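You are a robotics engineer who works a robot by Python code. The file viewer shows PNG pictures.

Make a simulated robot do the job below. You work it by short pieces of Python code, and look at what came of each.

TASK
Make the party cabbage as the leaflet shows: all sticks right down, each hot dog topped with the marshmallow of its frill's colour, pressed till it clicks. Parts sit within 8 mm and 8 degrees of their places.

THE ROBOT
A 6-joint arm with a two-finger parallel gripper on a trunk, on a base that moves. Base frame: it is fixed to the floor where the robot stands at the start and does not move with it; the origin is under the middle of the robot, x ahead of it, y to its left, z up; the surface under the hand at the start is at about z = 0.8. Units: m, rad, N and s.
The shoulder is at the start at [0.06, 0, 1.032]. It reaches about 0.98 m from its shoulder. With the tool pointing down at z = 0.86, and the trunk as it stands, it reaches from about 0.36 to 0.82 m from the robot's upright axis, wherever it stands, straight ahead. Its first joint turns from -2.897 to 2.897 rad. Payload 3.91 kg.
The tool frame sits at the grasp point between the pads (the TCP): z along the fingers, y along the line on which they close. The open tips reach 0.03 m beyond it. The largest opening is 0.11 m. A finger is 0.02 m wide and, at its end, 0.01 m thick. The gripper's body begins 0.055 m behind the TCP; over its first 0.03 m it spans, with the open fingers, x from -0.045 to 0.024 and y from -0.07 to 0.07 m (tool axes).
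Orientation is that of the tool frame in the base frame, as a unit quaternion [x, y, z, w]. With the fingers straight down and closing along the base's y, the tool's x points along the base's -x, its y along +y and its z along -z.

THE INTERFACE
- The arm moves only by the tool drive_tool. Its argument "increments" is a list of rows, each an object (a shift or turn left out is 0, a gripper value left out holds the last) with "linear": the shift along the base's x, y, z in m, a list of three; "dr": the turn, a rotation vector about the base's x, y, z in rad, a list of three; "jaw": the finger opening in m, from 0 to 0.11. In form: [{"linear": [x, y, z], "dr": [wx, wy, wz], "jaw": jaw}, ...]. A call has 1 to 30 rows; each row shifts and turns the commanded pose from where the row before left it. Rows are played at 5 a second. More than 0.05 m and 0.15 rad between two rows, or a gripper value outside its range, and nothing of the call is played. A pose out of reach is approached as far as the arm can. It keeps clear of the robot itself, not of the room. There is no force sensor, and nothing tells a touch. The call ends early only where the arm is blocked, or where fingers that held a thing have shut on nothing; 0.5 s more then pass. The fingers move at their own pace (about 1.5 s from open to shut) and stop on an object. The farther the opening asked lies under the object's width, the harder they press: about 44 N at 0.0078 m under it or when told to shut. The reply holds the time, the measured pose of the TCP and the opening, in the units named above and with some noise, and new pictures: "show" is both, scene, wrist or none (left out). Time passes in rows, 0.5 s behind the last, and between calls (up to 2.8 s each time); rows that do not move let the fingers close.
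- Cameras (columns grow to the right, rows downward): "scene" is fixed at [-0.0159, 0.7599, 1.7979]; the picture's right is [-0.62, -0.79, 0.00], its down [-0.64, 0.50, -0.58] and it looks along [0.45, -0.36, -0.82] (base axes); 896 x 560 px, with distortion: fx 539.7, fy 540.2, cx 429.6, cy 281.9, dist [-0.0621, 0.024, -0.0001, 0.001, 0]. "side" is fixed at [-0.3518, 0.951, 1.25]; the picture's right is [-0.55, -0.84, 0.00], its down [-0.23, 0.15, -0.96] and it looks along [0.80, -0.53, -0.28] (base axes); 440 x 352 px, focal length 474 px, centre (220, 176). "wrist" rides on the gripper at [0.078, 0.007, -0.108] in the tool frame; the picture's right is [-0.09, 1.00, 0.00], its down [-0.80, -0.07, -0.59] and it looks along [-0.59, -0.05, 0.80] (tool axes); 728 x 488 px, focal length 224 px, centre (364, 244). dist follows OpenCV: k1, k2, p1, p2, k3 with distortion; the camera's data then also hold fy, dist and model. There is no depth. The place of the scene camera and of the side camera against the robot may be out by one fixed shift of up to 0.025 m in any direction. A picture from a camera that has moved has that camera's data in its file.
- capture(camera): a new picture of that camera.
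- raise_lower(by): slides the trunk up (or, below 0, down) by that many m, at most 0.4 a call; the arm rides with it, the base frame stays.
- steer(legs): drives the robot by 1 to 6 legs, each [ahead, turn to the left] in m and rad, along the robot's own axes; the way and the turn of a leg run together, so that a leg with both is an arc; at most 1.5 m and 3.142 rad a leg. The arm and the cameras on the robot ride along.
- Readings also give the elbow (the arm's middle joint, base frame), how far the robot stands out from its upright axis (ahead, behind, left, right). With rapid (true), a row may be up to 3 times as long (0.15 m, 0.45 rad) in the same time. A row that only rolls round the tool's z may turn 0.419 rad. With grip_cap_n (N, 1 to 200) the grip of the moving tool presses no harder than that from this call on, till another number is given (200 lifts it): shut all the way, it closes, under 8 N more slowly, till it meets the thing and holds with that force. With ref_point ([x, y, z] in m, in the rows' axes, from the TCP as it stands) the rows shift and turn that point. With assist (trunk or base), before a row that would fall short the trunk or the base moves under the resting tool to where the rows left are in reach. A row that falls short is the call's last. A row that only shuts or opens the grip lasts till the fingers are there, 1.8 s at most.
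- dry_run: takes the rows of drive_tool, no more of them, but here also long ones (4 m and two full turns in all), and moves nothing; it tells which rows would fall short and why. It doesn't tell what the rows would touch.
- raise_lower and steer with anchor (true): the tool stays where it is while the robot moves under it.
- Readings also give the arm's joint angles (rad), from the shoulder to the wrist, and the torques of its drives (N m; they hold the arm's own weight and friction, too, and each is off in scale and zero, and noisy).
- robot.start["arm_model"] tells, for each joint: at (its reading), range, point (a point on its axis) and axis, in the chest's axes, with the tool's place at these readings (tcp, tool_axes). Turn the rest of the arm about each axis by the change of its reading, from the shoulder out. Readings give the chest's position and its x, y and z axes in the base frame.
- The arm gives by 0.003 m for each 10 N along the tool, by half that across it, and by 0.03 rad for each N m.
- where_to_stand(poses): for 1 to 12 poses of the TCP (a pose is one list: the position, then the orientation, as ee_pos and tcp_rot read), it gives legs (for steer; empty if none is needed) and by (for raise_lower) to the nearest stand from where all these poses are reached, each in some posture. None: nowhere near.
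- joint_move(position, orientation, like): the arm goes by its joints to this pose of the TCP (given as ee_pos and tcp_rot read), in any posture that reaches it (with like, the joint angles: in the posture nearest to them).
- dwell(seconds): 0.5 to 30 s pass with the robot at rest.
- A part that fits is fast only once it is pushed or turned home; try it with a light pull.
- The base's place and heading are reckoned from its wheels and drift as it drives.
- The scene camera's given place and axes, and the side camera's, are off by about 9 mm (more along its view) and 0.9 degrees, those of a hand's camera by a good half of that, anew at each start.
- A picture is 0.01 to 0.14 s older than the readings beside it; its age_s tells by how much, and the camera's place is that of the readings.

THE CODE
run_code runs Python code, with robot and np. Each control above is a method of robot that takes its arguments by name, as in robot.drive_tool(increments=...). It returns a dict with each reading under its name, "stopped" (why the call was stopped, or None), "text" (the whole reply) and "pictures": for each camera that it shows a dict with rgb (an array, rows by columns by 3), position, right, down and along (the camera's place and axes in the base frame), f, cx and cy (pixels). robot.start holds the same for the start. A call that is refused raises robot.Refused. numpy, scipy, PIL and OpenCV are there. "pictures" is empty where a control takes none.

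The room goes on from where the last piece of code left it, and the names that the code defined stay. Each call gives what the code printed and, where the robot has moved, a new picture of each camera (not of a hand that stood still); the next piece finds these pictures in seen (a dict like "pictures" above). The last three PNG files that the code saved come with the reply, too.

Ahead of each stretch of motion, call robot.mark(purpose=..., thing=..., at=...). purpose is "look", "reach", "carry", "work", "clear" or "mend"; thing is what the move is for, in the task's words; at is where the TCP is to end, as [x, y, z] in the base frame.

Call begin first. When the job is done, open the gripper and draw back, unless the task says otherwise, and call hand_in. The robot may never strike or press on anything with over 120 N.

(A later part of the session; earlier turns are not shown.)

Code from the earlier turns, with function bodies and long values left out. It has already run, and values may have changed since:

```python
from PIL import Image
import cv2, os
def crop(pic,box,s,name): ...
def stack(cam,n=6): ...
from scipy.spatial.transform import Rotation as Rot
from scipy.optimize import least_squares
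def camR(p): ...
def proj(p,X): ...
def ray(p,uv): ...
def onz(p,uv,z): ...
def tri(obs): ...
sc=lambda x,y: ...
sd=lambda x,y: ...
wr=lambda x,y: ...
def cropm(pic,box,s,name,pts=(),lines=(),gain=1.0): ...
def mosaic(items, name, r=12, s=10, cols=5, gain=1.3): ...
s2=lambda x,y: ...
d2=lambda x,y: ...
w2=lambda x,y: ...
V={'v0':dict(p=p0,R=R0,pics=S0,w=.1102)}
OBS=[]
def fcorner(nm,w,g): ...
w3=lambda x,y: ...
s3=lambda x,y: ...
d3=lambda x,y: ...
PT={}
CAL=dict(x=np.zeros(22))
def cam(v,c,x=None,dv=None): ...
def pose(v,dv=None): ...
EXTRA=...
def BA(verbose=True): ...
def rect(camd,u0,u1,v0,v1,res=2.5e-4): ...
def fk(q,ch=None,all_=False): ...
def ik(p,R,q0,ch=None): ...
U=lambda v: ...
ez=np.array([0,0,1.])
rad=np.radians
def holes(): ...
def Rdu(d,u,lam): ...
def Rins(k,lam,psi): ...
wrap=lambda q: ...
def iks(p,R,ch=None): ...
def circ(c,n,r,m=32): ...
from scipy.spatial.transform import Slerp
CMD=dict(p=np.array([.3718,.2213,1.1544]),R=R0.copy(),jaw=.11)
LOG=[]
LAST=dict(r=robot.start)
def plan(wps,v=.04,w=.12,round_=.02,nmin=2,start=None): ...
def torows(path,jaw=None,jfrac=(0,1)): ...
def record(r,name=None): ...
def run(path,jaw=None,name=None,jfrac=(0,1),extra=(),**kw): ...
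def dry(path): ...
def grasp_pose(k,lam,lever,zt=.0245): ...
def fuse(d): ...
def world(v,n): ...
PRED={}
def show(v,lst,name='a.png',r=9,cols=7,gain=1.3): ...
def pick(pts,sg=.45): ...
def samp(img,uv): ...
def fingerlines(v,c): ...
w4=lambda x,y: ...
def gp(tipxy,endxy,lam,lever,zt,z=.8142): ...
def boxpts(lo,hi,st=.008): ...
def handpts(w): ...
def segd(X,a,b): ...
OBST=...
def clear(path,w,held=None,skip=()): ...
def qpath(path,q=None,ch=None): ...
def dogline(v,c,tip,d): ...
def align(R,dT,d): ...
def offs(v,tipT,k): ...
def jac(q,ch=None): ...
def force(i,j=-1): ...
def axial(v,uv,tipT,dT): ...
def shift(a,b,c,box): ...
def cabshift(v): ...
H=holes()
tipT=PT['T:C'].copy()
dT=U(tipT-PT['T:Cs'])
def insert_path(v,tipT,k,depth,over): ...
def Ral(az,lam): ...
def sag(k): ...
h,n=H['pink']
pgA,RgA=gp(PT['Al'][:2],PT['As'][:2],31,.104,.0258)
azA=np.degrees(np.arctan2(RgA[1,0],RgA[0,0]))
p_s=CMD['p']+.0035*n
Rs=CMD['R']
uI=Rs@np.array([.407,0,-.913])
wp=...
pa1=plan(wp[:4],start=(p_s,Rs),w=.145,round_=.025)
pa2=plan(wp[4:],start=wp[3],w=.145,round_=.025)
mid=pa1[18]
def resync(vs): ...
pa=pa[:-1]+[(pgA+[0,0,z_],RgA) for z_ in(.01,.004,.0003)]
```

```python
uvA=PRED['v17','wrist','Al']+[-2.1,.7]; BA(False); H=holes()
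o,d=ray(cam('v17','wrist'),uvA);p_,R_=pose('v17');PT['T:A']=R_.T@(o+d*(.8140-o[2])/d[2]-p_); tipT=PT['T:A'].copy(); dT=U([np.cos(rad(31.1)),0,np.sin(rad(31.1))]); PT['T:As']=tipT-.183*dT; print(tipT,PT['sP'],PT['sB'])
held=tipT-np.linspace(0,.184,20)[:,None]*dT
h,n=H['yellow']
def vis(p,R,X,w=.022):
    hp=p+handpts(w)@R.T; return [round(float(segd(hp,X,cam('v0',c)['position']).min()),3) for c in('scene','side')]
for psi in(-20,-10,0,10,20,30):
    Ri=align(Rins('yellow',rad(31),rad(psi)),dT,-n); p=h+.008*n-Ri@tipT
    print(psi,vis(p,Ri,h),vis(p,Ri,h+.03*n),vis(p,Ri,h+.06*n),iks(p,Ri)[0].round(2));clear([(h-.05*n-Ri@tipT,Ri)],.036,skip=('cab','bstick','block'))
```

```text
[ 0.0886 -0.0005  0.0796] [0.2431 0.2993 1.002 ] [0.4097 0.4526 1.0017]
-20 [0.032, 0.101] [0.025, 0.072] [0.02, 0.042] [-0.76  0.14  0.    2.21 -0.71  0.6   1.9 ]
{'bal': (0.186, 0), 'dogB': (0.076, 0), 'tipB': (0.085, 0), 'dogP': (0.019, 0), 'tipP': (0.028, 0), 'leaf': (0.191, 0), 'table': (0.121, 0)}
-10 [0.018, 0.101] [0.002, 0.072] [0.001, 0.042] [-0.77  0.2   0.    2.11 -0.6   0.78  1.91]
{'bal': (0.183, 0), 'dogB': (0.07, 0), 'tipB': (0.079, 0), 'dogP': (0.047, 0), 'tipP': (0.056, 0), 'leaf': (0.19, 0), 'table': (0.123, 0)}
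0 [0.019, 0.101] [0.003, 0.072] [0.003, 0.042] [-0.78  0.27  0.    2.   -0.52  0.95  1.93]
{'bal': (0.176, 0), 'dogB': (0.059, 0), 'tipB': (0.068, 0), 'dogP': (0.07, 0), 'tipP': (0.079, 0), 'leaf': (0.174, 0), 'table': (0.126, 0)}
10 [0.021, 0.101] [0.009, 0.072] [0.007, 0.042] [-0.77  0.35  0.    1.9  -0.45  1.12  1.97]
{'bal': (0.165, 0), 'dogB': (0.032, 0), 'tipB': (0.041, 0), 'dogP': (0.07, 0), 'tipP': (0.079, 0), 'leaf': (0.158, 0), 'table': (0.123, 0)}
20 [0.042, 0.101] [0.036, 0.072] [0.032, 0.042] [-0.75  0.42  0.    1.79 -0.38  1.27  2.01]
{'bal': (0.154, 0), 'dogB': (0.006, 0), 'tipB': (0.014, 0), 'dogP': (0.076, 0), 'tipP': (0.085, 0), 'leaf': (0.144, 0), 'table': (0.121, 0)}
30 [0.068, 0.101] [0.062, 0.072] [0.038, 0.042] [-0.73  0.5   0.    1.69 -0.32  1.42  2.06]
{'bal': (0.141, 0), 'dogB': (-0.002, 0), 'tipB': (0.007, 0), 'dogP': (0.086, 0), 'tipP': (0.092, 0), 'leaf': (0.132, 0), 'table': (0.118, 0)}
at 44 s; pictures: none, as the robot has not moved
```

```python
Ri=align(Rins('yellow',rad(31),0),dT,-n)
sl=Slerp([0,1],Rot.from_matrix([CMD['R'],Ri]))
wp=[(CMD['p']+[.006,0,.05],CMD['R']),(np.array([.41,.13,1.0]),sl(.55).as_matrix()),(h+.035*n-Ri@tipT,Ri),(h+.008*n-Ri@tipT,Ri)]
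pa=plan(wp,w=.12,v=.03,round_=.016); clear(pa,.022,held);L=qpath(pa);print(len(pa))
assert L[:,3].max()<2.555
robot.mark(purpose='carry',thing='hot dog',at=(h-.046*n-Ri@tipT).tolist())
r=run(pa,name='v18'); fuse(V['v18'])
show('v18',[('wrist',['yellow','T:A']),('scene',['yellow','T:A','T:As']),('side',['T:A','T:As'])],r=14,cols=4,gain=1.15)
```

```text
{'cab': (0.008, 14), 'bal': (0.109, 9), 'bstick': (0.129, 9), 'block': (0.176, 9), 'dogB': (0.086, 14), 'tipB': (0.082, 14), 'dogP': (0.097, 14), 'tipP': (0.082, 14), 'leaf': (0.194, 14), 'table': (0.012, 0)}
qend [-0.78  0.28  0.    2.   -0.52  0.95  1.94] margin [2.08 1.53 0.05 1.87 1.05 1.06] min|q6| 0.62 maxstep 0.19
15
t 47.9 stop None p [0.438  0.2558 1.0082] w 0.0203 q [-0.775  0.276  0.     1.998 -0.513  0.955  1.93 ] tau [0.73, -15.51, 0.17, -6.74, -0.4, 0.07, -0.07] chest [0.0001, -0.0003, 1.0329]
  read-cmd [ 0.5  0.9  0.   3.   5.6 -5.2] fk-cmd [ 0.1 -0.4  1.3  1.2  5.3 -4. ]
  cam-cmd [ 0.9 -0.4  0.8  0.3  2.7 -3.3]
at 48 s; pictures: scene, wrist, side, a.png
```

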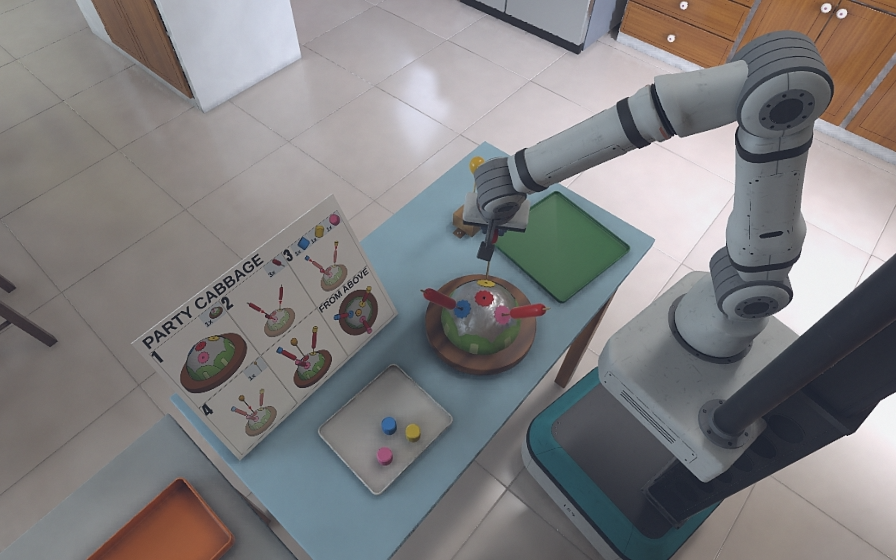

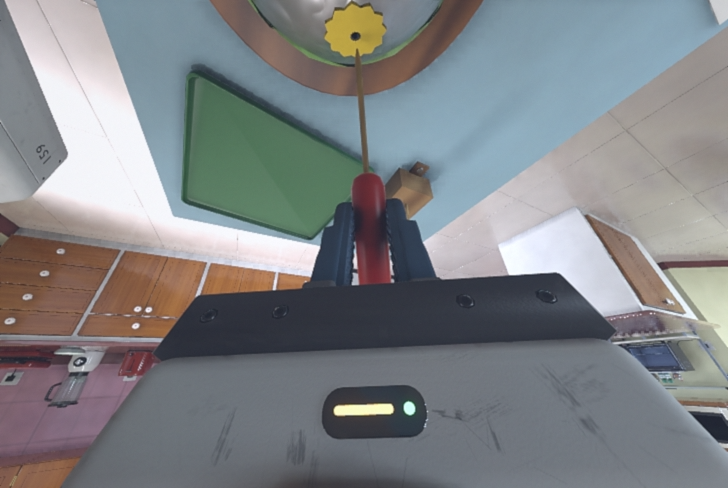

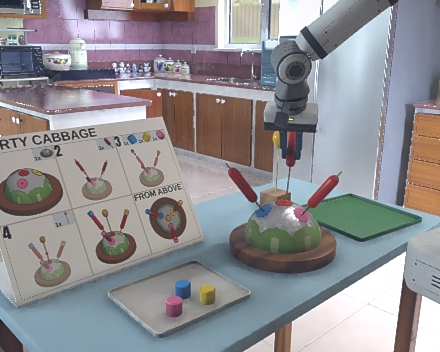

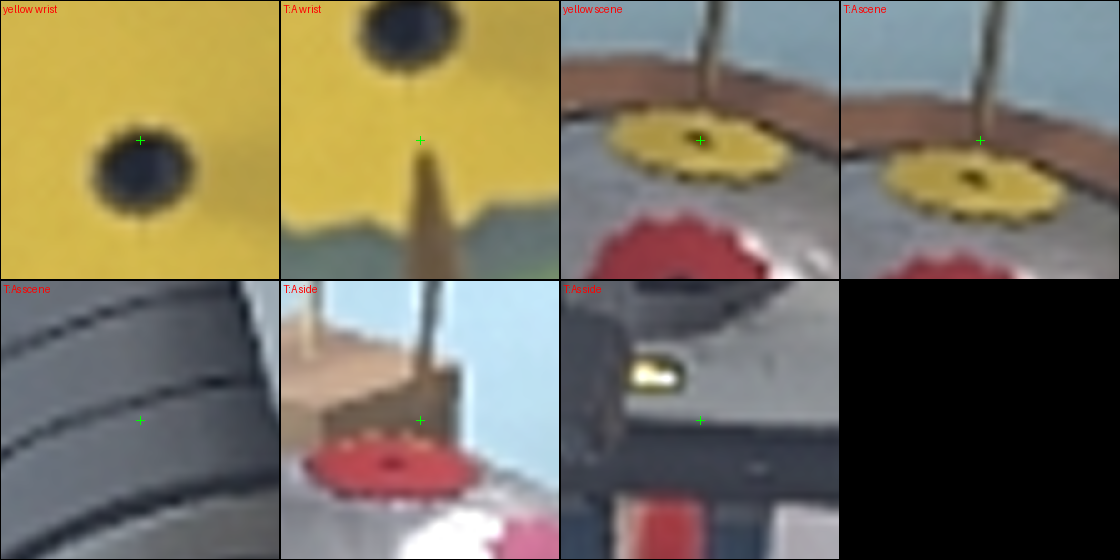

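```python
pick([(143,171,.2),(423,145,.3),(697,138,.25),(982,139,.7)])
EXTRA.append(lambda P:[(P['T:A'][2]-.0796)/9e-4])
BA(); H=holes(); tipT=PT['T:A'].copy(); print(tipT,CAL['sP']['T:A'],PT['yellow'])
e=offs('v18',tipT,'yellow'); h,n=H['yellow']
i0=len(LOG)-1; pa=insert_path('v18',tipT,'yellow',.046,.004)
robot.mark(purpose='work',thing='hot dog',at=pa[-1][0].tolist())
r=run(pa[:3]+[(pa[2][0]-.004*n,pa[2][1])],name='v19');fuse(V['v19']);offs('v19',tipT,'yellow');print(force(i0)@-n)
cropm(V['v19']['pics']['wrist'],(320,20,400,100),10,'a.png',pts=proj(cam('v19','wrist'),np.array([H['yellow'][0],world('v19','T:A')])))
```

```text
cost 59.24183670281464 n 474 par 205
scene [ 0.0014  0.0047 -0.0149 -0.0085 -0.0003 -0.0044] side [ 0.0001  0.0087 -0.0135  0.002  -0.0027 -0.0107]
wrist [-0.0038  0.0014  0.0071 -0.0007 -0.0019  0.0028] +- [0.0002 0.0003 0.0004 0.0014 0.0013 0.001 ] fing [-0.0004  0.0007 -0.0002 -0.0008]
 out ('v0', 'wrist', 'L5') [-0.0249 -0.7248]
[ 0.0884 -0.0003  0.0795] [0.0002 0.0002 0.0009] [0.4015 0.2937 0.8936]
along 7.72 lat y 0.33 lat u -1.21 u [ 0.55 -0.61 -0.57] ang 0.28 dv [-0.0005  0.0004 -0.0001  0.0004  0.0005  0.    ]
t 48.9 stop None p [0.4335 0.26   0.9966] w 0.0203 q [-0.789  0.293  0.     2.009 -0.52   0.934  1.958] tau [0.37, -15.13, -0.37, -6.84, -0.39, 0.11, -0.05] chest [0.0002, -0.0001, 1.0329]
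  read-cmd [ 0.5  0.7 -0.5  4.9  5.1 -4.1] fk-cmd [ 0.6  0.4  1.3  2.9  5.  -3.2]
  cam-cmd [-0.4  1.   0.4  2.2  4.6 -5.7]
along -5.08 lat y 0.57 lat u -0.0 u [ 0.55 -0.61 -0.57] ang 0.33 dv None
dtau [-0.36  0.38 -0.1   0.01  0.04  0.02] F [-0.3  0.2  0.1]
0.11708350351624884
at 49 s; pictures: scene, wrist, side, a.png
```

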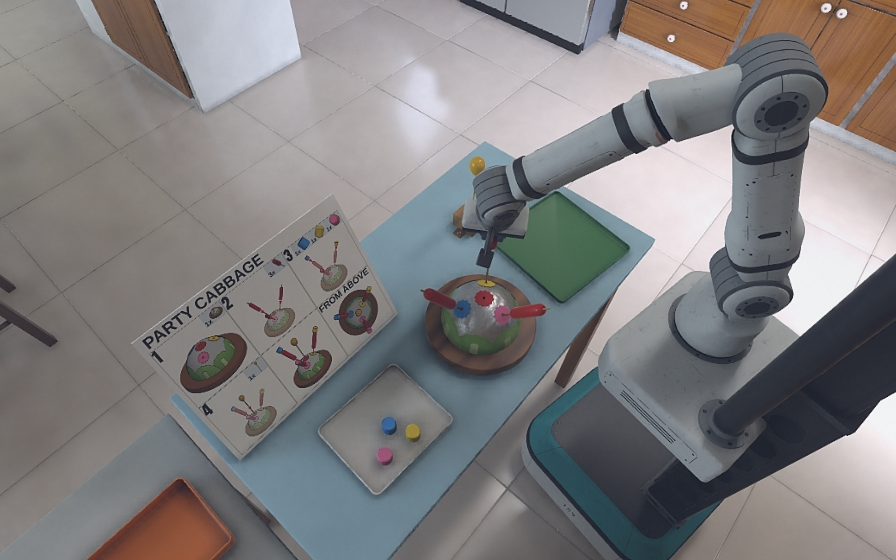

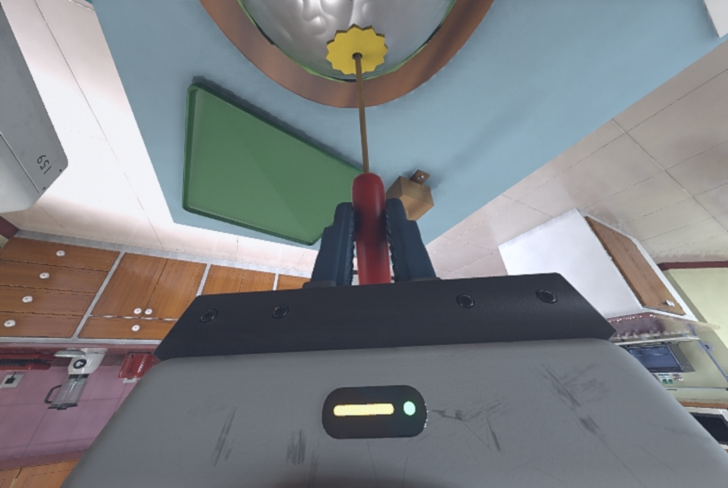

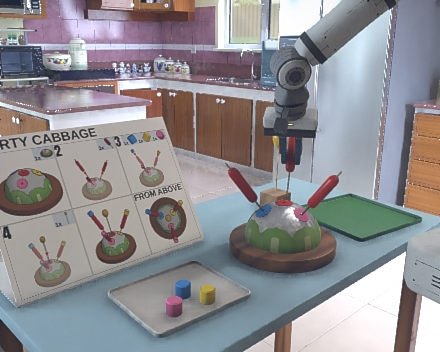

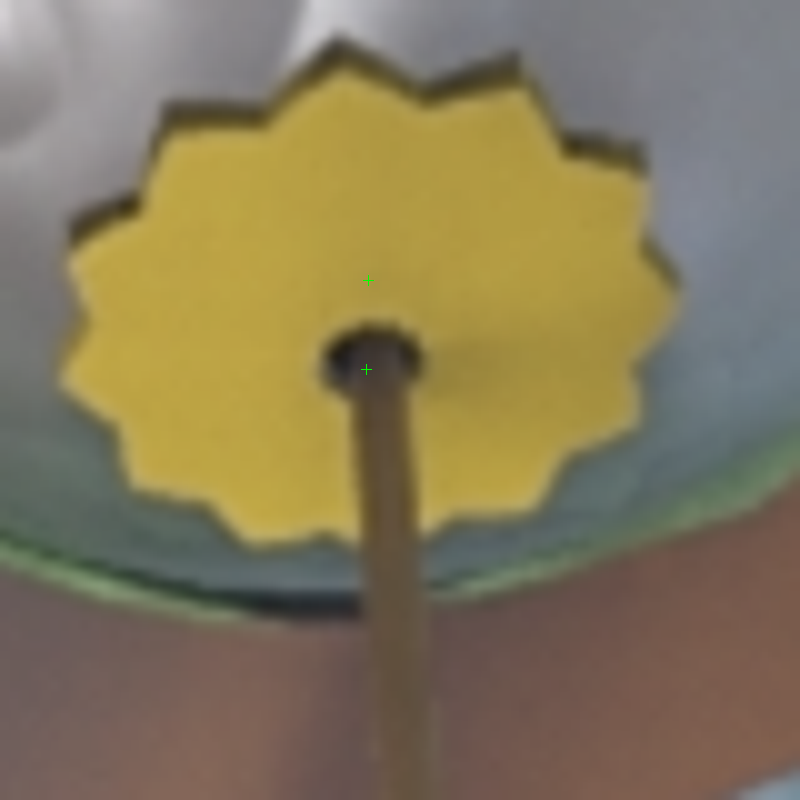

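```python
OBS.append(('v19','wrist','yellow',np.array([320+37.2,20+36.3]),.25))
b=CMD['p']-.0003*CMD['R'][:,1]
r=run([(b-s*n,CMD['R']) for s in(.004,.011,.02,.029,.036,.041,.0435,.0452)],name='v20');fuse(V['v20']);offs('v20',tipT,'yellow');print(force(i0)@-n);cabshift('v20')
cropm(V['v20']['pics']['wrist'],(290,20,440,220),5,'a.png',pts=proj(cam('v20','wrist'),np.array([H[k][0] for k in H])))
print({k:(PT[k],CAL['sP'][k]) for k in('mB','mY','mP','sB','sP')})
```

```text
t 50.8 stop None p [0.4166 0.2789 0.9643] w 0.0203 q [-0.846  0.351  0.     2.037 -0.55   0.881  2.065] tau [-3.22, -10.97, -0.16, -3.81, 0.92, -0.96, 0.02] chest [-0.0003, -0.0008, 1.0329]
  read-cmd [ 1.2  0.6  4.3 -1.2  1.  -5.1] fk-cmd [ 1.  -1.1  4.4  0.6 -1.3 -3.9]
  cam-cmd [ 1.7 -1.5  4.7  0.2 -1.9 -7.4]
along -45.96 lat y 0.24 lat u -0.13 u [ 0.55 -0.61 -0.57] ang 0.18 dv None
dtau [-3.95  4.54  2.93  1.32 -1.03  0.09] F [ -5.    5.3 -10.3]
12.59319468404968
cab shift px (array([-0.01, -0.16], dtype=float32), 0.984) (array([ 0.04, -0.11], dtype=float32), 0.981)
{'mB': (array([0.3054, 0.6073, 0.8276]), array([0.0006, 0.0008, 0.0008])), 'mY': (array([0.2675, 0.5804, 0.8277]), array([0.0006, 0.0008, 0.0008])), 'mP': (array([0.2645, 0.6464, 0.8277]), array([0.0007, 0.0009, 0.0008])), 'sB': (array([0.4098, 0.4523, 1.0019]), array([0.0014, 0.0011, 0.0014])), 'sP': (array([0.2432, 0.2992, 1.0023]), array([0.0006, 0.0008, 0.0007]))}
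at 51 s; pictures: scene, wrist, side, a.png
```

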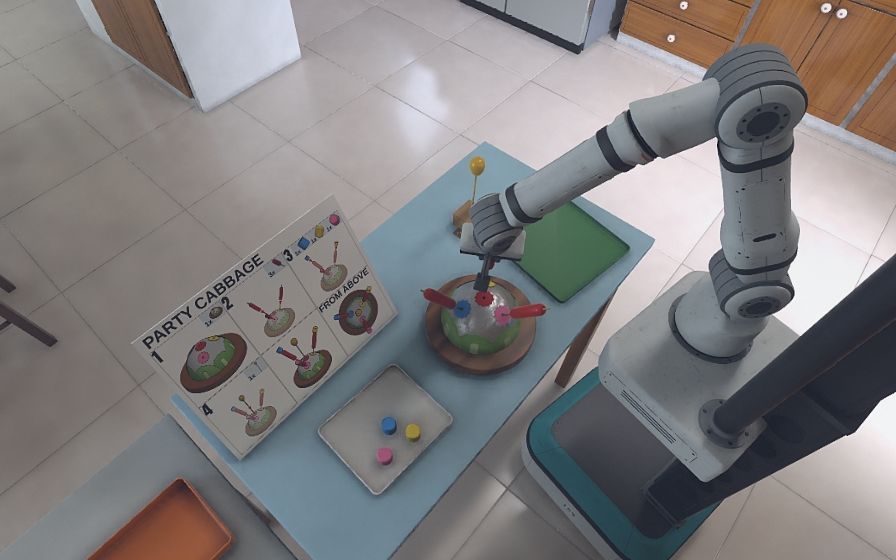

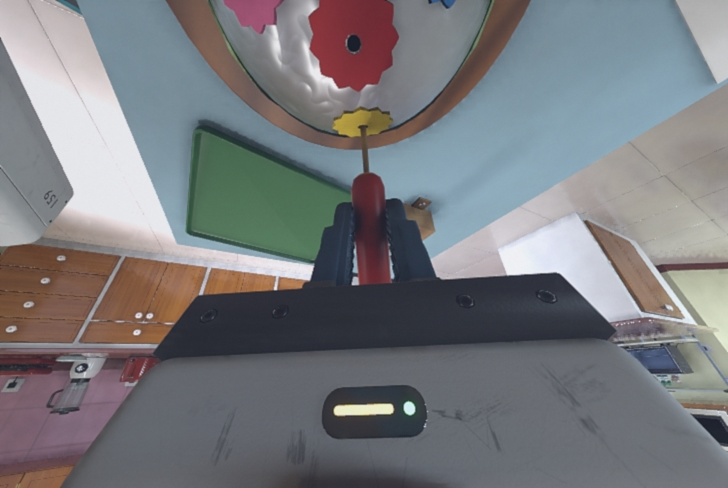

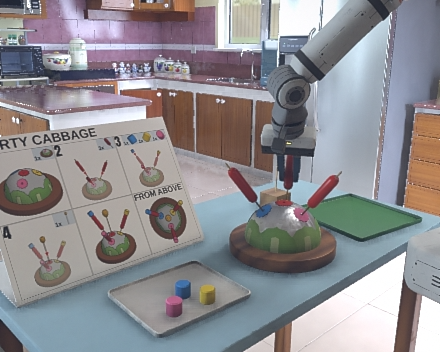

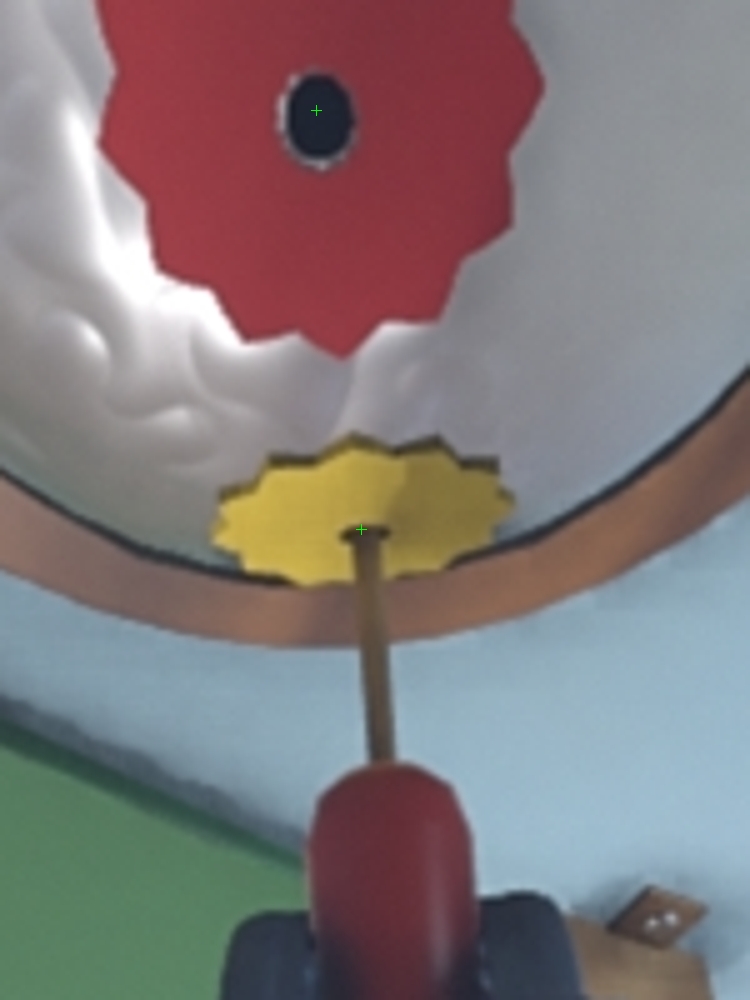

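```python
print('depth',axial('v20',(290+364/5,20+535/5),tipT,dT))
h=H['yellow'][0];m=sag('yellow');OBST['dogY']=(h+.04*m,h+.108*m,.011);OBST['tipY']=(h,h+.1375*m,.002);PT['sY']=h+.1375*m
for k in 'BYP': OBST['m'+k]=(PT['m'+k]-[0,0,.025],PT['m'+k]-[0,0,.006],.014)
ZT=.025
def mgrasp(k,az,kap):
    R=Ral(az,-kap);return PT['m'+k]-[0,0,.0124]-ZT*R[:,2],R
COL=dict(B='blue',Y='yellow',P='pink')
def mplace(k,az,kap,so):
    R=Ral(az,-kap);aT=R.T@-ez;m=sag(COL[k]);R=align(R,aT,-m);return PT['s'+k]+so*m-R@(ZT*ez+.0124*aT),R
for k,az,kap in(('B',250,20),('B',250,15),('P',193,0),('P',193,-15),('P',215,0),('Y',140,0),('Y',140,15),('Y',170,0)):
    print(k,az,kap,[iks(*a)[0].round(2) for a in(mgrasp(k,az,kap),mplace(k,az,kap,.035),mplace(k,az,kap,-.022))],vis(*mplace(k,az,kap,.012),PT['s'+k]))
pgm,Rgm=mgrasp('B',250,20);clear([(pgm,Rgm)],.042,skip=('bal','bstick','block','tipB','tipY','tipP'))
p_s=CMD['p']+.0035*n; Rs=CMD['R']; uI=Rs@np.array([.515,0,-.857])
wp=[(p_s+.025*uI+[0,0,.025],Rs),(np.array([.375,.325,1.055]),Ral(150,-20)),(np.array([.305,.46,1.03]),Ral(200,-15)),(pgm+[-.003,-.02,.09],Ral(243,-20)),(pgm+[0,0,.045],Rgm)]
pa=plan(wp,start=(p_s,Rs),w=.14,round_=.025);clear(pa,.042,skip=('bal','bstick','block'));qpath(pa);print(len(pa))
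```

```text
depth 0.04671527692616791
B 250 20 [array([-1.18,  0.78,  0.  ,  1.66,  0.04,  0.35, -0.07]), array([-0.97,  0.73,  0.  ,  1.07, -0.1 ,  1.64, -0.25]), array([-0.95,  0.66,  0.  ,  1.31, -0.11,  1.46, -0.25])] [0.001, 0.01]
B 250 15 [array([-1.18,  0.8 ,  0.  ,  1.59,  0.02,  0.49, -0.06]), array([-0.98,  0.79,  0.  ,  0.97, -0.12,  1.76, -0.25]), array([-0.96,  0.72,  0.  ,  1.23, -0.13,  1.57, -0.24])] [0.0, 0.01]
P 193 0 [array([-1.26,  0.97,  0.  ,  1.21, -0.  ,  0.96,  1.04]), array([-1.51, -0.21,  0.  ,  2.48, -0.87,  0.88,  1.86]), array([-1.38, -0.08,  0.  ,  2.52, -1.04,  0.71,  1.97])] [0.002, 0.006]
P 193 -15 [array([-1.19,  1.07,  0.  ,  1.02,  0.23,  1.21,  0.87]), array([-1.33, -0.21,  0.  ,  2.38, -0.48,  0.85,  1.4 ]), array([-1.22, -0.09,  0.  ,  2.41, -0.55,  0.67,  1.41])] [0.001, 0.007]
P 215 0 [array([-1.26,  0.97,  0.  ,  1.21, -0.  ,  0.96,  0.65]), array([-1.51, -0.21,  0.  ,  2.48, -0.87,  0.88,  1.47]), array([-1.38, -0.08,  0.  ,  2.52, -1.04,  0.71,  1.59])] [0.004, 0.007]
Y 140 0 [array([-1.23,  0.83,  0.  ,  1.5 , -0.  ,  0.81,  1.93]), array([-0.2 ,  0.39,  0.  ,  1.74,  0.56,  1.41,  0.69]), array([-0.26,  0.41,  0.  ,  1.84,  0.6 ,  1.28,  0.66])] [0.02, 0.022]
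Y 140 15 [array([-1.32,  0.89,  0.  ,  1.4 , -0.28,  0.98,  2.19]), array([-0.28,  0.29,  0.  ,  1.8 ,  0.4 ,  1.22,  0.82]), array([-0.35,  0.31,  0.  ,  1.91,  0.43,  1.09,  0.82])] [0.018, 0.022]
Y 170 0 [array([-1.23,  0.83,  0.  ,  1.5 , -0.  ,  0.81,  1.4 ]), array([-0.2 ,  0.39,  0.  ,  1.74,  0.56,  1.41,  0.17]), array([-0.26,  0.41,  0.  ,  1.84,  0.6 ,  1.28,  0.14])] [0.017, 0.022]
{'cab': (0.098, 0), 'dogB': (0.104, 0), 'dogP': (0.128, 0), 'dogY': (0.218, 0), 'mB': (0.007, 0), 'mY': (0.01, 0), 'mP': (0.01, 0), 'leaf': (0.122, 0), 'table': (0.004, 0)}
{'cab': (0.055, 0), 'dogB': (0.049, 7), 'tipB': (0.056, 7), 'dogP': (0.074, 0), 'tipP': (0.083, 0), 'dogY': (0.01, 0), 'tipY': (0.019, 0), 'mB': (0.024, 18), 'mY': (0.029, 18), 'mP': (0.03, 18), 'leaf': (0.136, 18), 'table': (0.049, 18)}
qend [-1.18  0.71  0.    1.65  0.03  0.43 -0.07] margin [1.68 1.35 0.54 2.33 1.02 0.95] min|q6| 0.43 maxstep 0.17
19
at 51 s; pictures: none, as the robot has not moved
```

```python
KAP=17;pgm,Rgm=mgrasp('B',250,KAP)
robot.mark(purpose='clear',thing='hot dog',at=wp[0][0].tolist())
r=run([(p_s,Rs)],extra=[dict(),dict(jaw=.042)],name='v21');fuse(V['v21'])
wp=wp[:3]+[(pgm+[-.003,-.02,.085],Ral(243,-KAP)),(pgm+[0,0,.04],Rgm)]
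pa=plan(wp,w=.14,round_=.025);clear(pa,.042,skip=('bal','bstick','block'))
robot.mark(purpose='reach',thing='blue marshmallow',at=pgm.tolist())
r=run(pa,name='v22');fuse(V['v22'])
def cyl(c,ctop,a,r,hh): return [proj(c,circ(ctop,a,r,40)),proj(c,circ(ctop-hh*a,a,r,40))]
cw=cam('v22','wrist')
cropm(V['v22']['pics']['wrist'],(290,110,500,290),6,'b.png',lines=sum([cyl(cw,PT['m'+k],ez,.0135,.0247) for k in'BYP'],[]),gain=1.2)
show('v22',[('scene',['sP','sB','sY']),('side',['sP','sB','sY'])],r=14,cols=3,gain=1.15);cabshift('v22')
```

```text
t 51.9 stop None p [0.4169 0.2789 0.964 ] w 0.0422 q [-0.843  0.351  0.     2.037 -0.546  0.881  2.059] tau [0.23, -15.98, -0.15, -5.97, -0.37, 0.19, -0.05] chest [0.0005, 0.0005, 1.0316]
  read-cmd [ 0.2  2.1  1.1  1.4  2.  -4.9] fk-cmd [ 0.7  0.8  0.   0.8  2.6 -4.3]
  cam-cmd [-0.6 -0.2 -0.3  1.8  0.2 -4. ]
{'cab': (0.055, 0), 'dogB': (0.049, 7), 'tipB': (0.056, 7), 'dogP': (0.074, 0), 'tipP': (0.083, 0), 'dogY': (0.01, 0), 'tipY': (0.019, 0), 'mB': (0.02, 18), 'mY': (0.026, 18), 'mP': (0.026, 18), 'leaf': (0.133, 18), 'table': (0.045, 18)}
t 56.2 stop None p [0.3033 0.5993 0.8804] w 0.0422 q [-1.183  0.73   0.     1.609  0.017  0.506 -0.054] tau [-0.26, -22.87, 0.21, -6.46, -0.14, -0.43, 0.04] chest [0.0004, 0.0004, 1.0316]
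  read-cmd [ 0.4 -1.2  1.3 -2.  -3.7  0.8] fk-cmd [ 0.8 -0.4 -0.3 -1.1 -3.3  1. ]
  cam-cmd [ 0.6  0.5  0.7  0.2 -1.3 -3.1]
cab shift px (array([ 0.06, -0.14], dtype=float32), 0.982) (array([0.28, 0.14], dtype=float32), 0.872)
at 56 s; pictures: scene, wrist, side, b.png, a.png
```

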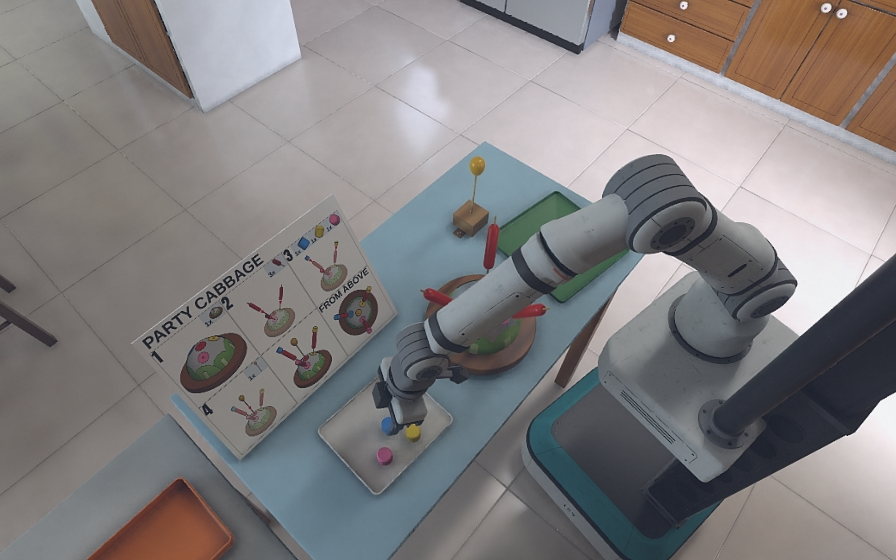

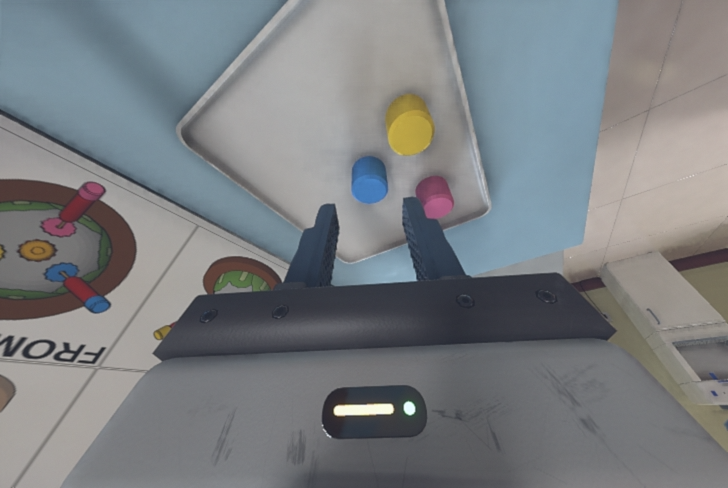

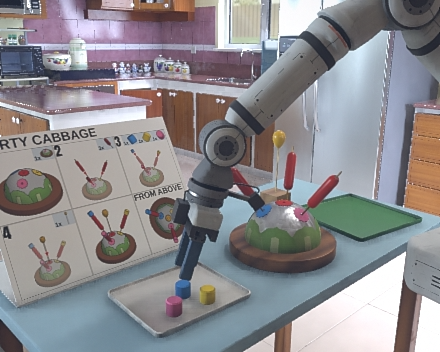

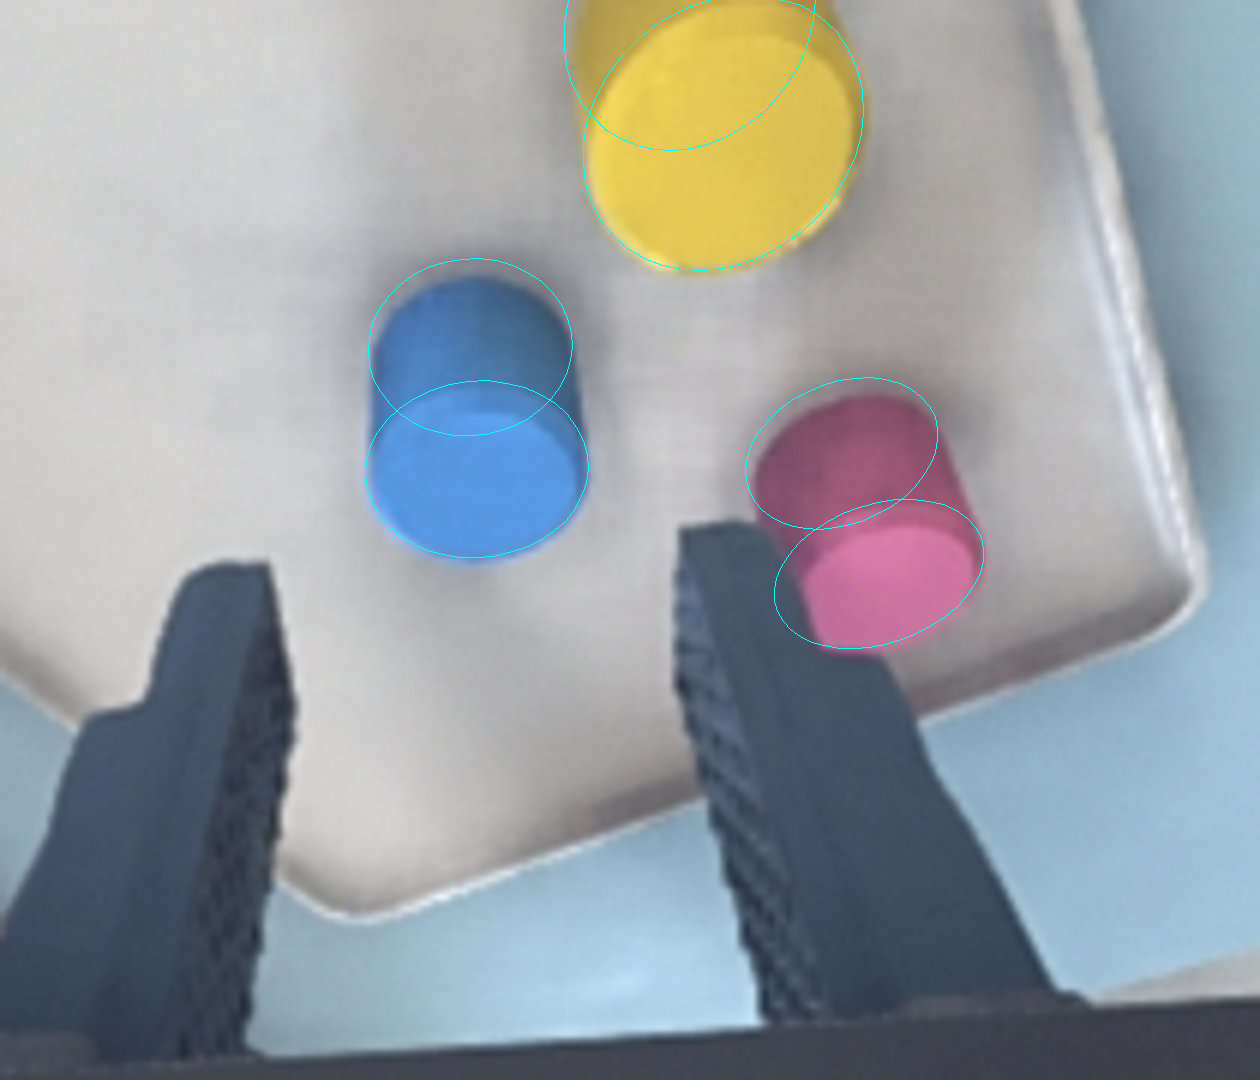

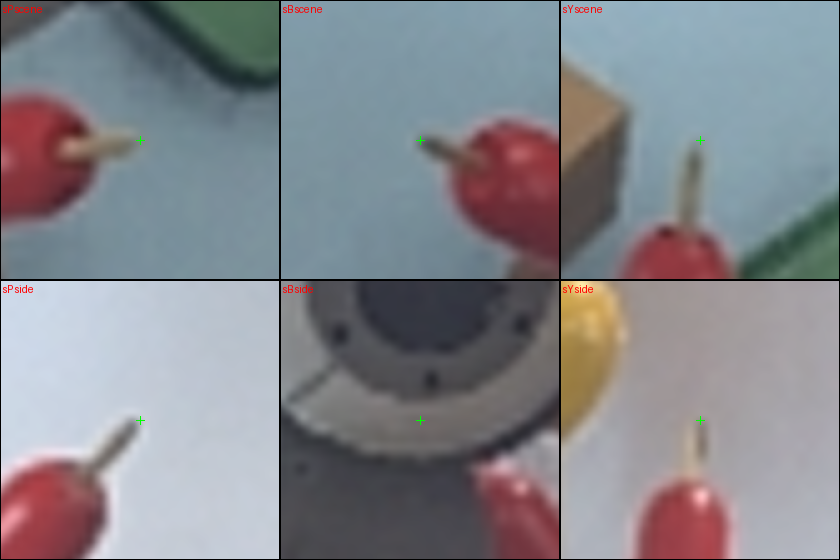

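```python
pick([(696,141,.5),(701,417,.6)])
w5=lambda x,y:np.array([290+x/6,110+y/6])
for k,a in(('mB',(476,486)),('mY',(722,152)),('mP',(887,591))): OBS.append(('v22','wrist',k,w5(*a),.4))
EXTRA.append(lambda P:[(np.linalg.norm(P['s'+k]-P[COL[k]])-.1378)/7e-4 for k in'BYP'])
BA();H=holes()
def colf(rgb,k):
    a=rgb.astype(float)+8;s=a.sum(2);r_,g,b=a[...,0]/s,a[...,1]/s,a[...,2]/s
    a=rgb.astype(float)
    return dict(B=a[...,2]-a[...,0],Y=(a[...,0]+a[...,1])/2-a[...,2],P=a[...,0]-a[...,1])[k]
def mpts(c,a,r,hh,ch=.0017):
    return np.concatenate([circ(c+z*a,a,rr,48) for z,rr in((hh/2,r-ch),(hh/2-ch,r),(-hh/2+ch,r),(-hh/2,r-ch))])
def edges(pic,uvs,k,rng=3.,ok=None):
    hull=cv2.convexHull(uvs.astype(np.float32))[:,0].astype(float);cen=hull.mean(0);f=colf(pic['rgb'],k);out=[]
    hull=np.r_[hull,hull[:1]];s=np.r_[0,np.cumsum(np.linalg.norm(np.diff(hull,axis=0),axis=1))]
    for t in np.linspace(0,s[-1],48,endpoint=False):
        g=lambda t:np.array([np.interp(t%s[-1],s,hull[:,i]) for i in(0,1)]);q=g(t);d=U(g(t+.7)-g(t-.7));nn=np.array([d[1],-d[0]]);nn*=np.sign(nn@(q-cen))
        ts=np.linspace(-rng,rng,41);pr=samp(f,q+ts[:,None]*nn);a,b=pr[:4].mean(),pr[-4:].mean()
        if a-b<25 or (ok and not ok(q,nn)): continue
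        i=np.where(pr>(a+b)/2)[0].max()
        if i>=40: continue
        tt=ts[i]+(ts[1]-ts[0])*(pr[i]-(a+b)/2)/(pr[i]-pr[i+1]);out.append((q+tt*nn,nn))
    return out
def eres(uvs,E):
    Q=np.array([e[0] for e in E]);N=np.array([e[1] for e in E]);return (uvs@N.T).max(0)-(Q*N).sum(1)
MC={}
for k in'BYP':
    x=np.r_[PT['m'+k]-[0,0,.012],.013,.024]
    vs=[('v22','wrist'),('v0','wrist'),('v5','wrist'),('v4','wrist'),('v0','scene'),('v0','side')];cams=[cam(*a) for a in vs]
    for it in range(2):
        Es=[edges(c,proj(c,mpts(x[:3],ez,x[3],x[4])),k,ok=lambda q,nn:q[1]>4) for c in cams]
        s=least_squares(lambda x:np.concatenate([eres(proj(c,mpts(x[:3],ez,x[3],x[4])),E) for c,E in zip(cams,Es)]),x,loss='cauchy',f_scale=.5,x_scale=1e-3);x=s.x
    MC[k]=x;print(k,x,PT['m'+k],np.median(abs(s.fun)),PT['s'+k])
```

```text
cost 64.98119184711632 n 501 par 220
scene [ 0.0016  0.004  -0.0144 -0.0092 -0.0007 -0.0042] side [ 0.0003  0.0083 -0.0124  0.0011 -0.0029 -0.0102]
wrist [-0.0039  0.0013  0.0072 -0.0007 -0.0014  0.003 ] +- [0.0002 0.0003 0.0003 0.0013 0.0011 0.001 ] fing [-0.0004  0.0007 -0.0002 -0.0008]
 out ('v0', 'wrist', 'L5') [-0.0425 -0.7432]
B [0.3055 0.6077 0.8168 0.013  0.025 ] [0.3055 0.6074 0.8282] 0.15769766579293787 [0.4097 0.4524 1.0023]
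Y [0.2673 0.5805 0.817  0.0131 0.0247] [0.2675 0.5803 0.8282] 0.17345540287222994 [0.4576 0.2325 1.0033]
P [0.2644 0.6464 0.817  0.0131 0.0252] [0.2642 0.6468 0.8283] 0.14859057943903053 [0.2433 0.2992 1.0024]
at 56 s; pictures: none, as the robot has not moved
```

```python
HM=.025
def mgrasp(k,az,kap):
    R=Ral(az,-kap);return np.r_[MC[k][:2],.8166]-ZT*R[:,2],R
pgm,Rgm=mgrasp('B',250,KAP)
robot.mark(purpose='reach',thing='blue marshmallow',at=pgm.tolist())
r=run(plan([(pgm,Rgm)],v=.016),extra=[dict(jaw=0.)],name='v23');fuse(V['v23'])
def fit_held(v,k,c0,aT,name='b.png',sz=6e-4,sa=.01):
    c=cam(v,'wrist');p,R=pose(v);x=np.r_[c0,0,0]
    ax=lambda x:Rot.from_rotvec([x[3],x[4],0]).apply(aT)
    f=lambda x:proj(c,p+mpts(x[:3],ax(x),.013,HM)@R.T)
    for it in range(3):
        E=edges(c,f(x),k,ok=lambda q,nn:abs(nn[0])<.85 or q[1]<197)
        s=least_squares(lambda x:np.r_[eres(f(x),E)/.6,(x[:3]-c0)@aT/sz,x[3]/.005,x[4]/sa],x,loss='soft_l1',x_scale=1e-3);x=s.x
    cropm(V[v]['pics']['wrist'],(320,140,420,260),9,name,pts=[e[0] for e in E],lines=[cv2.convexHull(f(x).astype(np.float32))[:,0]],gain=1.2)
    print('held',x,'prior',c0,'res',np.median(abs(s.fun))*.6,len(E));return x[:3],ax(x)
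p_,R_=pose('v23');cT,aT=fit_held('v23','B',R_.T@(np.r_[MC['B'][:2],.8166]-p_),R_.T@-ez)
```

```text
t 58.5 stop None p [0.3034 0.6005 0.8404] w 0.0273 q [-1.183  0.794  0.     1.613  0.021  0.436 -0.056] tau [0.39, -24.07, 0.11, -5.96, -0.09, -0.39, -0.02] chest [0.0005, 0.0005, 1.0316]
  read-cmd [ 0.4 -0.3 -0.1 -1.7 -3.5 -0.9] fk-cmd [ 0.9  0.3 -0.3  1.2 -2.9 -0.9]
  cam-cmd [ 0.2 -0.5  0.6  0.5 -3.6 -2.7]
held [ 0.0008  0.0001  0.0235  0.0002 -0.0004] prior [0.0001 0.0006 0.025 ] res 0.1400708295751656 26
at 59 s; pictures: scene, wrist, side, b.png
```

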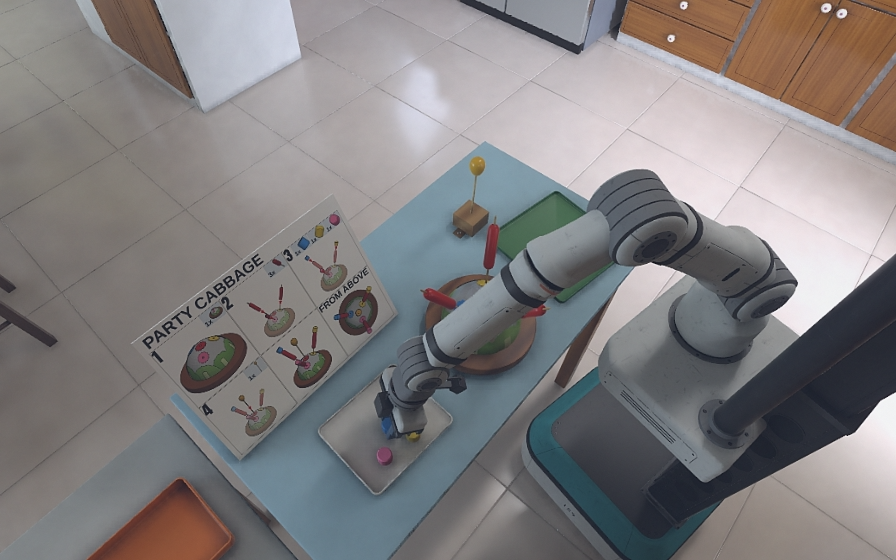

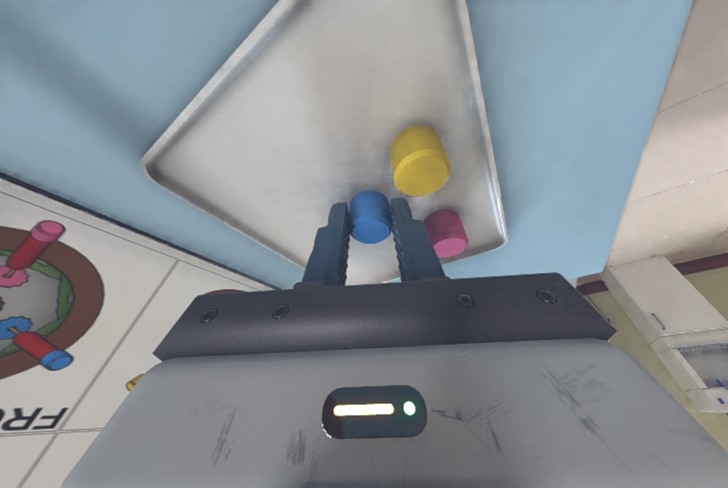

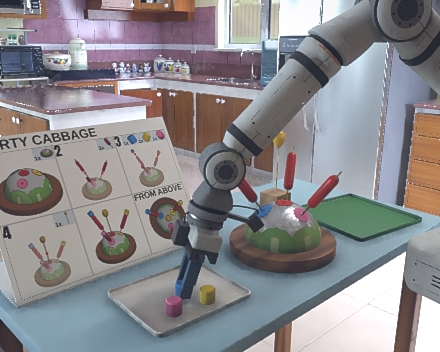

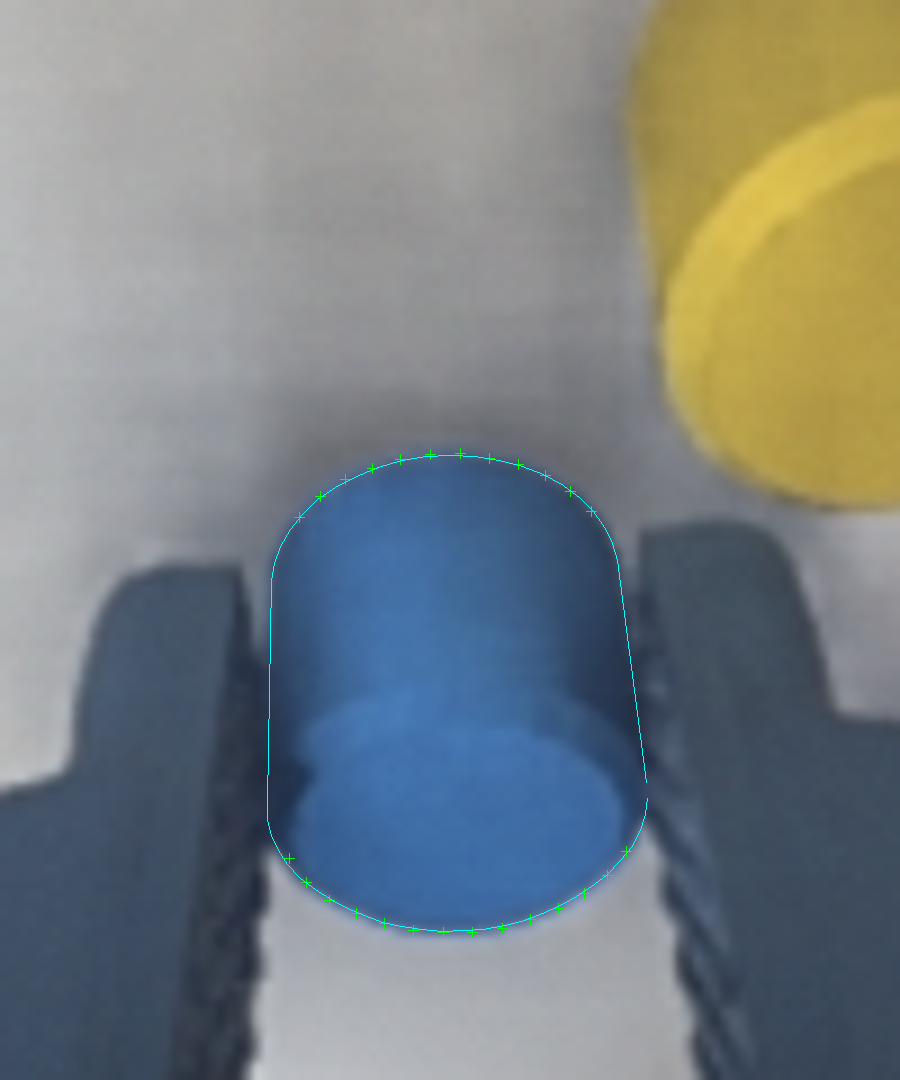

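```python
def axis(k):
    h,n=H[COL[k]];u=U(ez-n*n[2]);return U(PT['s'+k]-(h-.001*u))
cT=np.array([.0004,.0001,.0244]); bT=cT+HM/2*aT
m=axis('B');print(np.degrees(np.arccos(m[2])))
Ri=align(Ral(252,37.5-KAP),aT,-m); tgt=lambda so:(PT['sB']+so*m-Ri@bT,Ri)
sl=Slerp([0,1],Rot.from_matrix([CMD['R'],Ri]))
OBST.pop('mB');heldm=mpts(cT,aT,.013,HM)[::4]
wp=[(CMD['p']+[0,0,.06],CMD['R']),(np.array([.355,.56,1.02]),sl(.6).as_matrix()),tgt(.05),tgt(.022)]
pa=plan(wp,v=.032,w=.12,round_=.018);clear(pa,.028,heldm,skip=('bal','bstick','block'));L=qpath(pa);print(len(pa))
assert abs(L[:,5]).max()<1.95
robot.mark(purpose='carry',thing='blue marshmallow',at=tgt(-.017)[0].tolist())
r=run(pa,name='v24');fuse(V['v24'])
def overlay(v,k,cT,aT):
    p,R=pose(v);ims=[]
    for c,rr in(('wrist',60),('scene',25),('side',25)):
        cm=cam(v,c);uv=proj(cm,PT['s'+k]+.01*axis(k)).round().astype(int)
        ims.append(cropm(V[v]['pics'][c],(uv[0]-rr,uv[1]-rr,uv[0]+rr,uv[1]+rr),300/rr,None,pts=[proj(cm,PT['s'+k])],lines=[cv2.convexHull(proj(cm,p+mpts(cT,aT,.013,HM)@R.T).astype(np.float32))[:,0],proj(cm,p+np.array([cT+.0125*aT,cT+.1*aT])@R.T)],gain=1.25))
    M=Image.new('RGB',(1800,600))
    for i,im in enumerate(ims):M.paste(im,(600*i,0))
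    M.save('b.png')
overlay('v24','B',cT,aT);show('v24',[('wrist',['sB','red','yellow','pink','sY','sP'])],r=14,cols=6,gain=1.2)
```

```text
37.27979698991987
{'cab': (0.108, 0), 'dogB': (0.042, 12), 'tipB': (0.024, 12), 'dogP': (0.135, 0), 'tipP': (0.144, 0), 'dogY': (0.196, 12), 'tipY': (0.205, 12), 'mY': (0.015, 0), 'mP': (0.016, 0), 'leaf': (0.122, 12), 'table': (0.012, 0)}
qend [-0.97  0.74  0.    1.08 -0.11  1.65 -0.28] margin [1.68 1.28 0.95 2.76 0.31 2.72] min|q6| 0.46 maxstep 0.17
13
t 61.5 stop None p [0.4187 0.4819 1.0519] w 0.0273 q [-0.969  0.747  0.     1.075 -0.112  1.66  -0.29 ] tau [0.17, -24.14, -0.29, -8.22, -0.25, 0.5, 0.02] chest [0.0007, 0.0006, 1.0316]
  read-cmd [ 0.1  1.1 -0.6 -8.4  2.6  5.9] fk-cmd [ 0.1  0.7 -0.2 -5.4 -0.3  8. ]
  cam-cmd [ 0.2  0.  -0.9 -4.6  1.9  5.8]
at 62 s; pictures: scene, wrist, side, b.png, a.png
```

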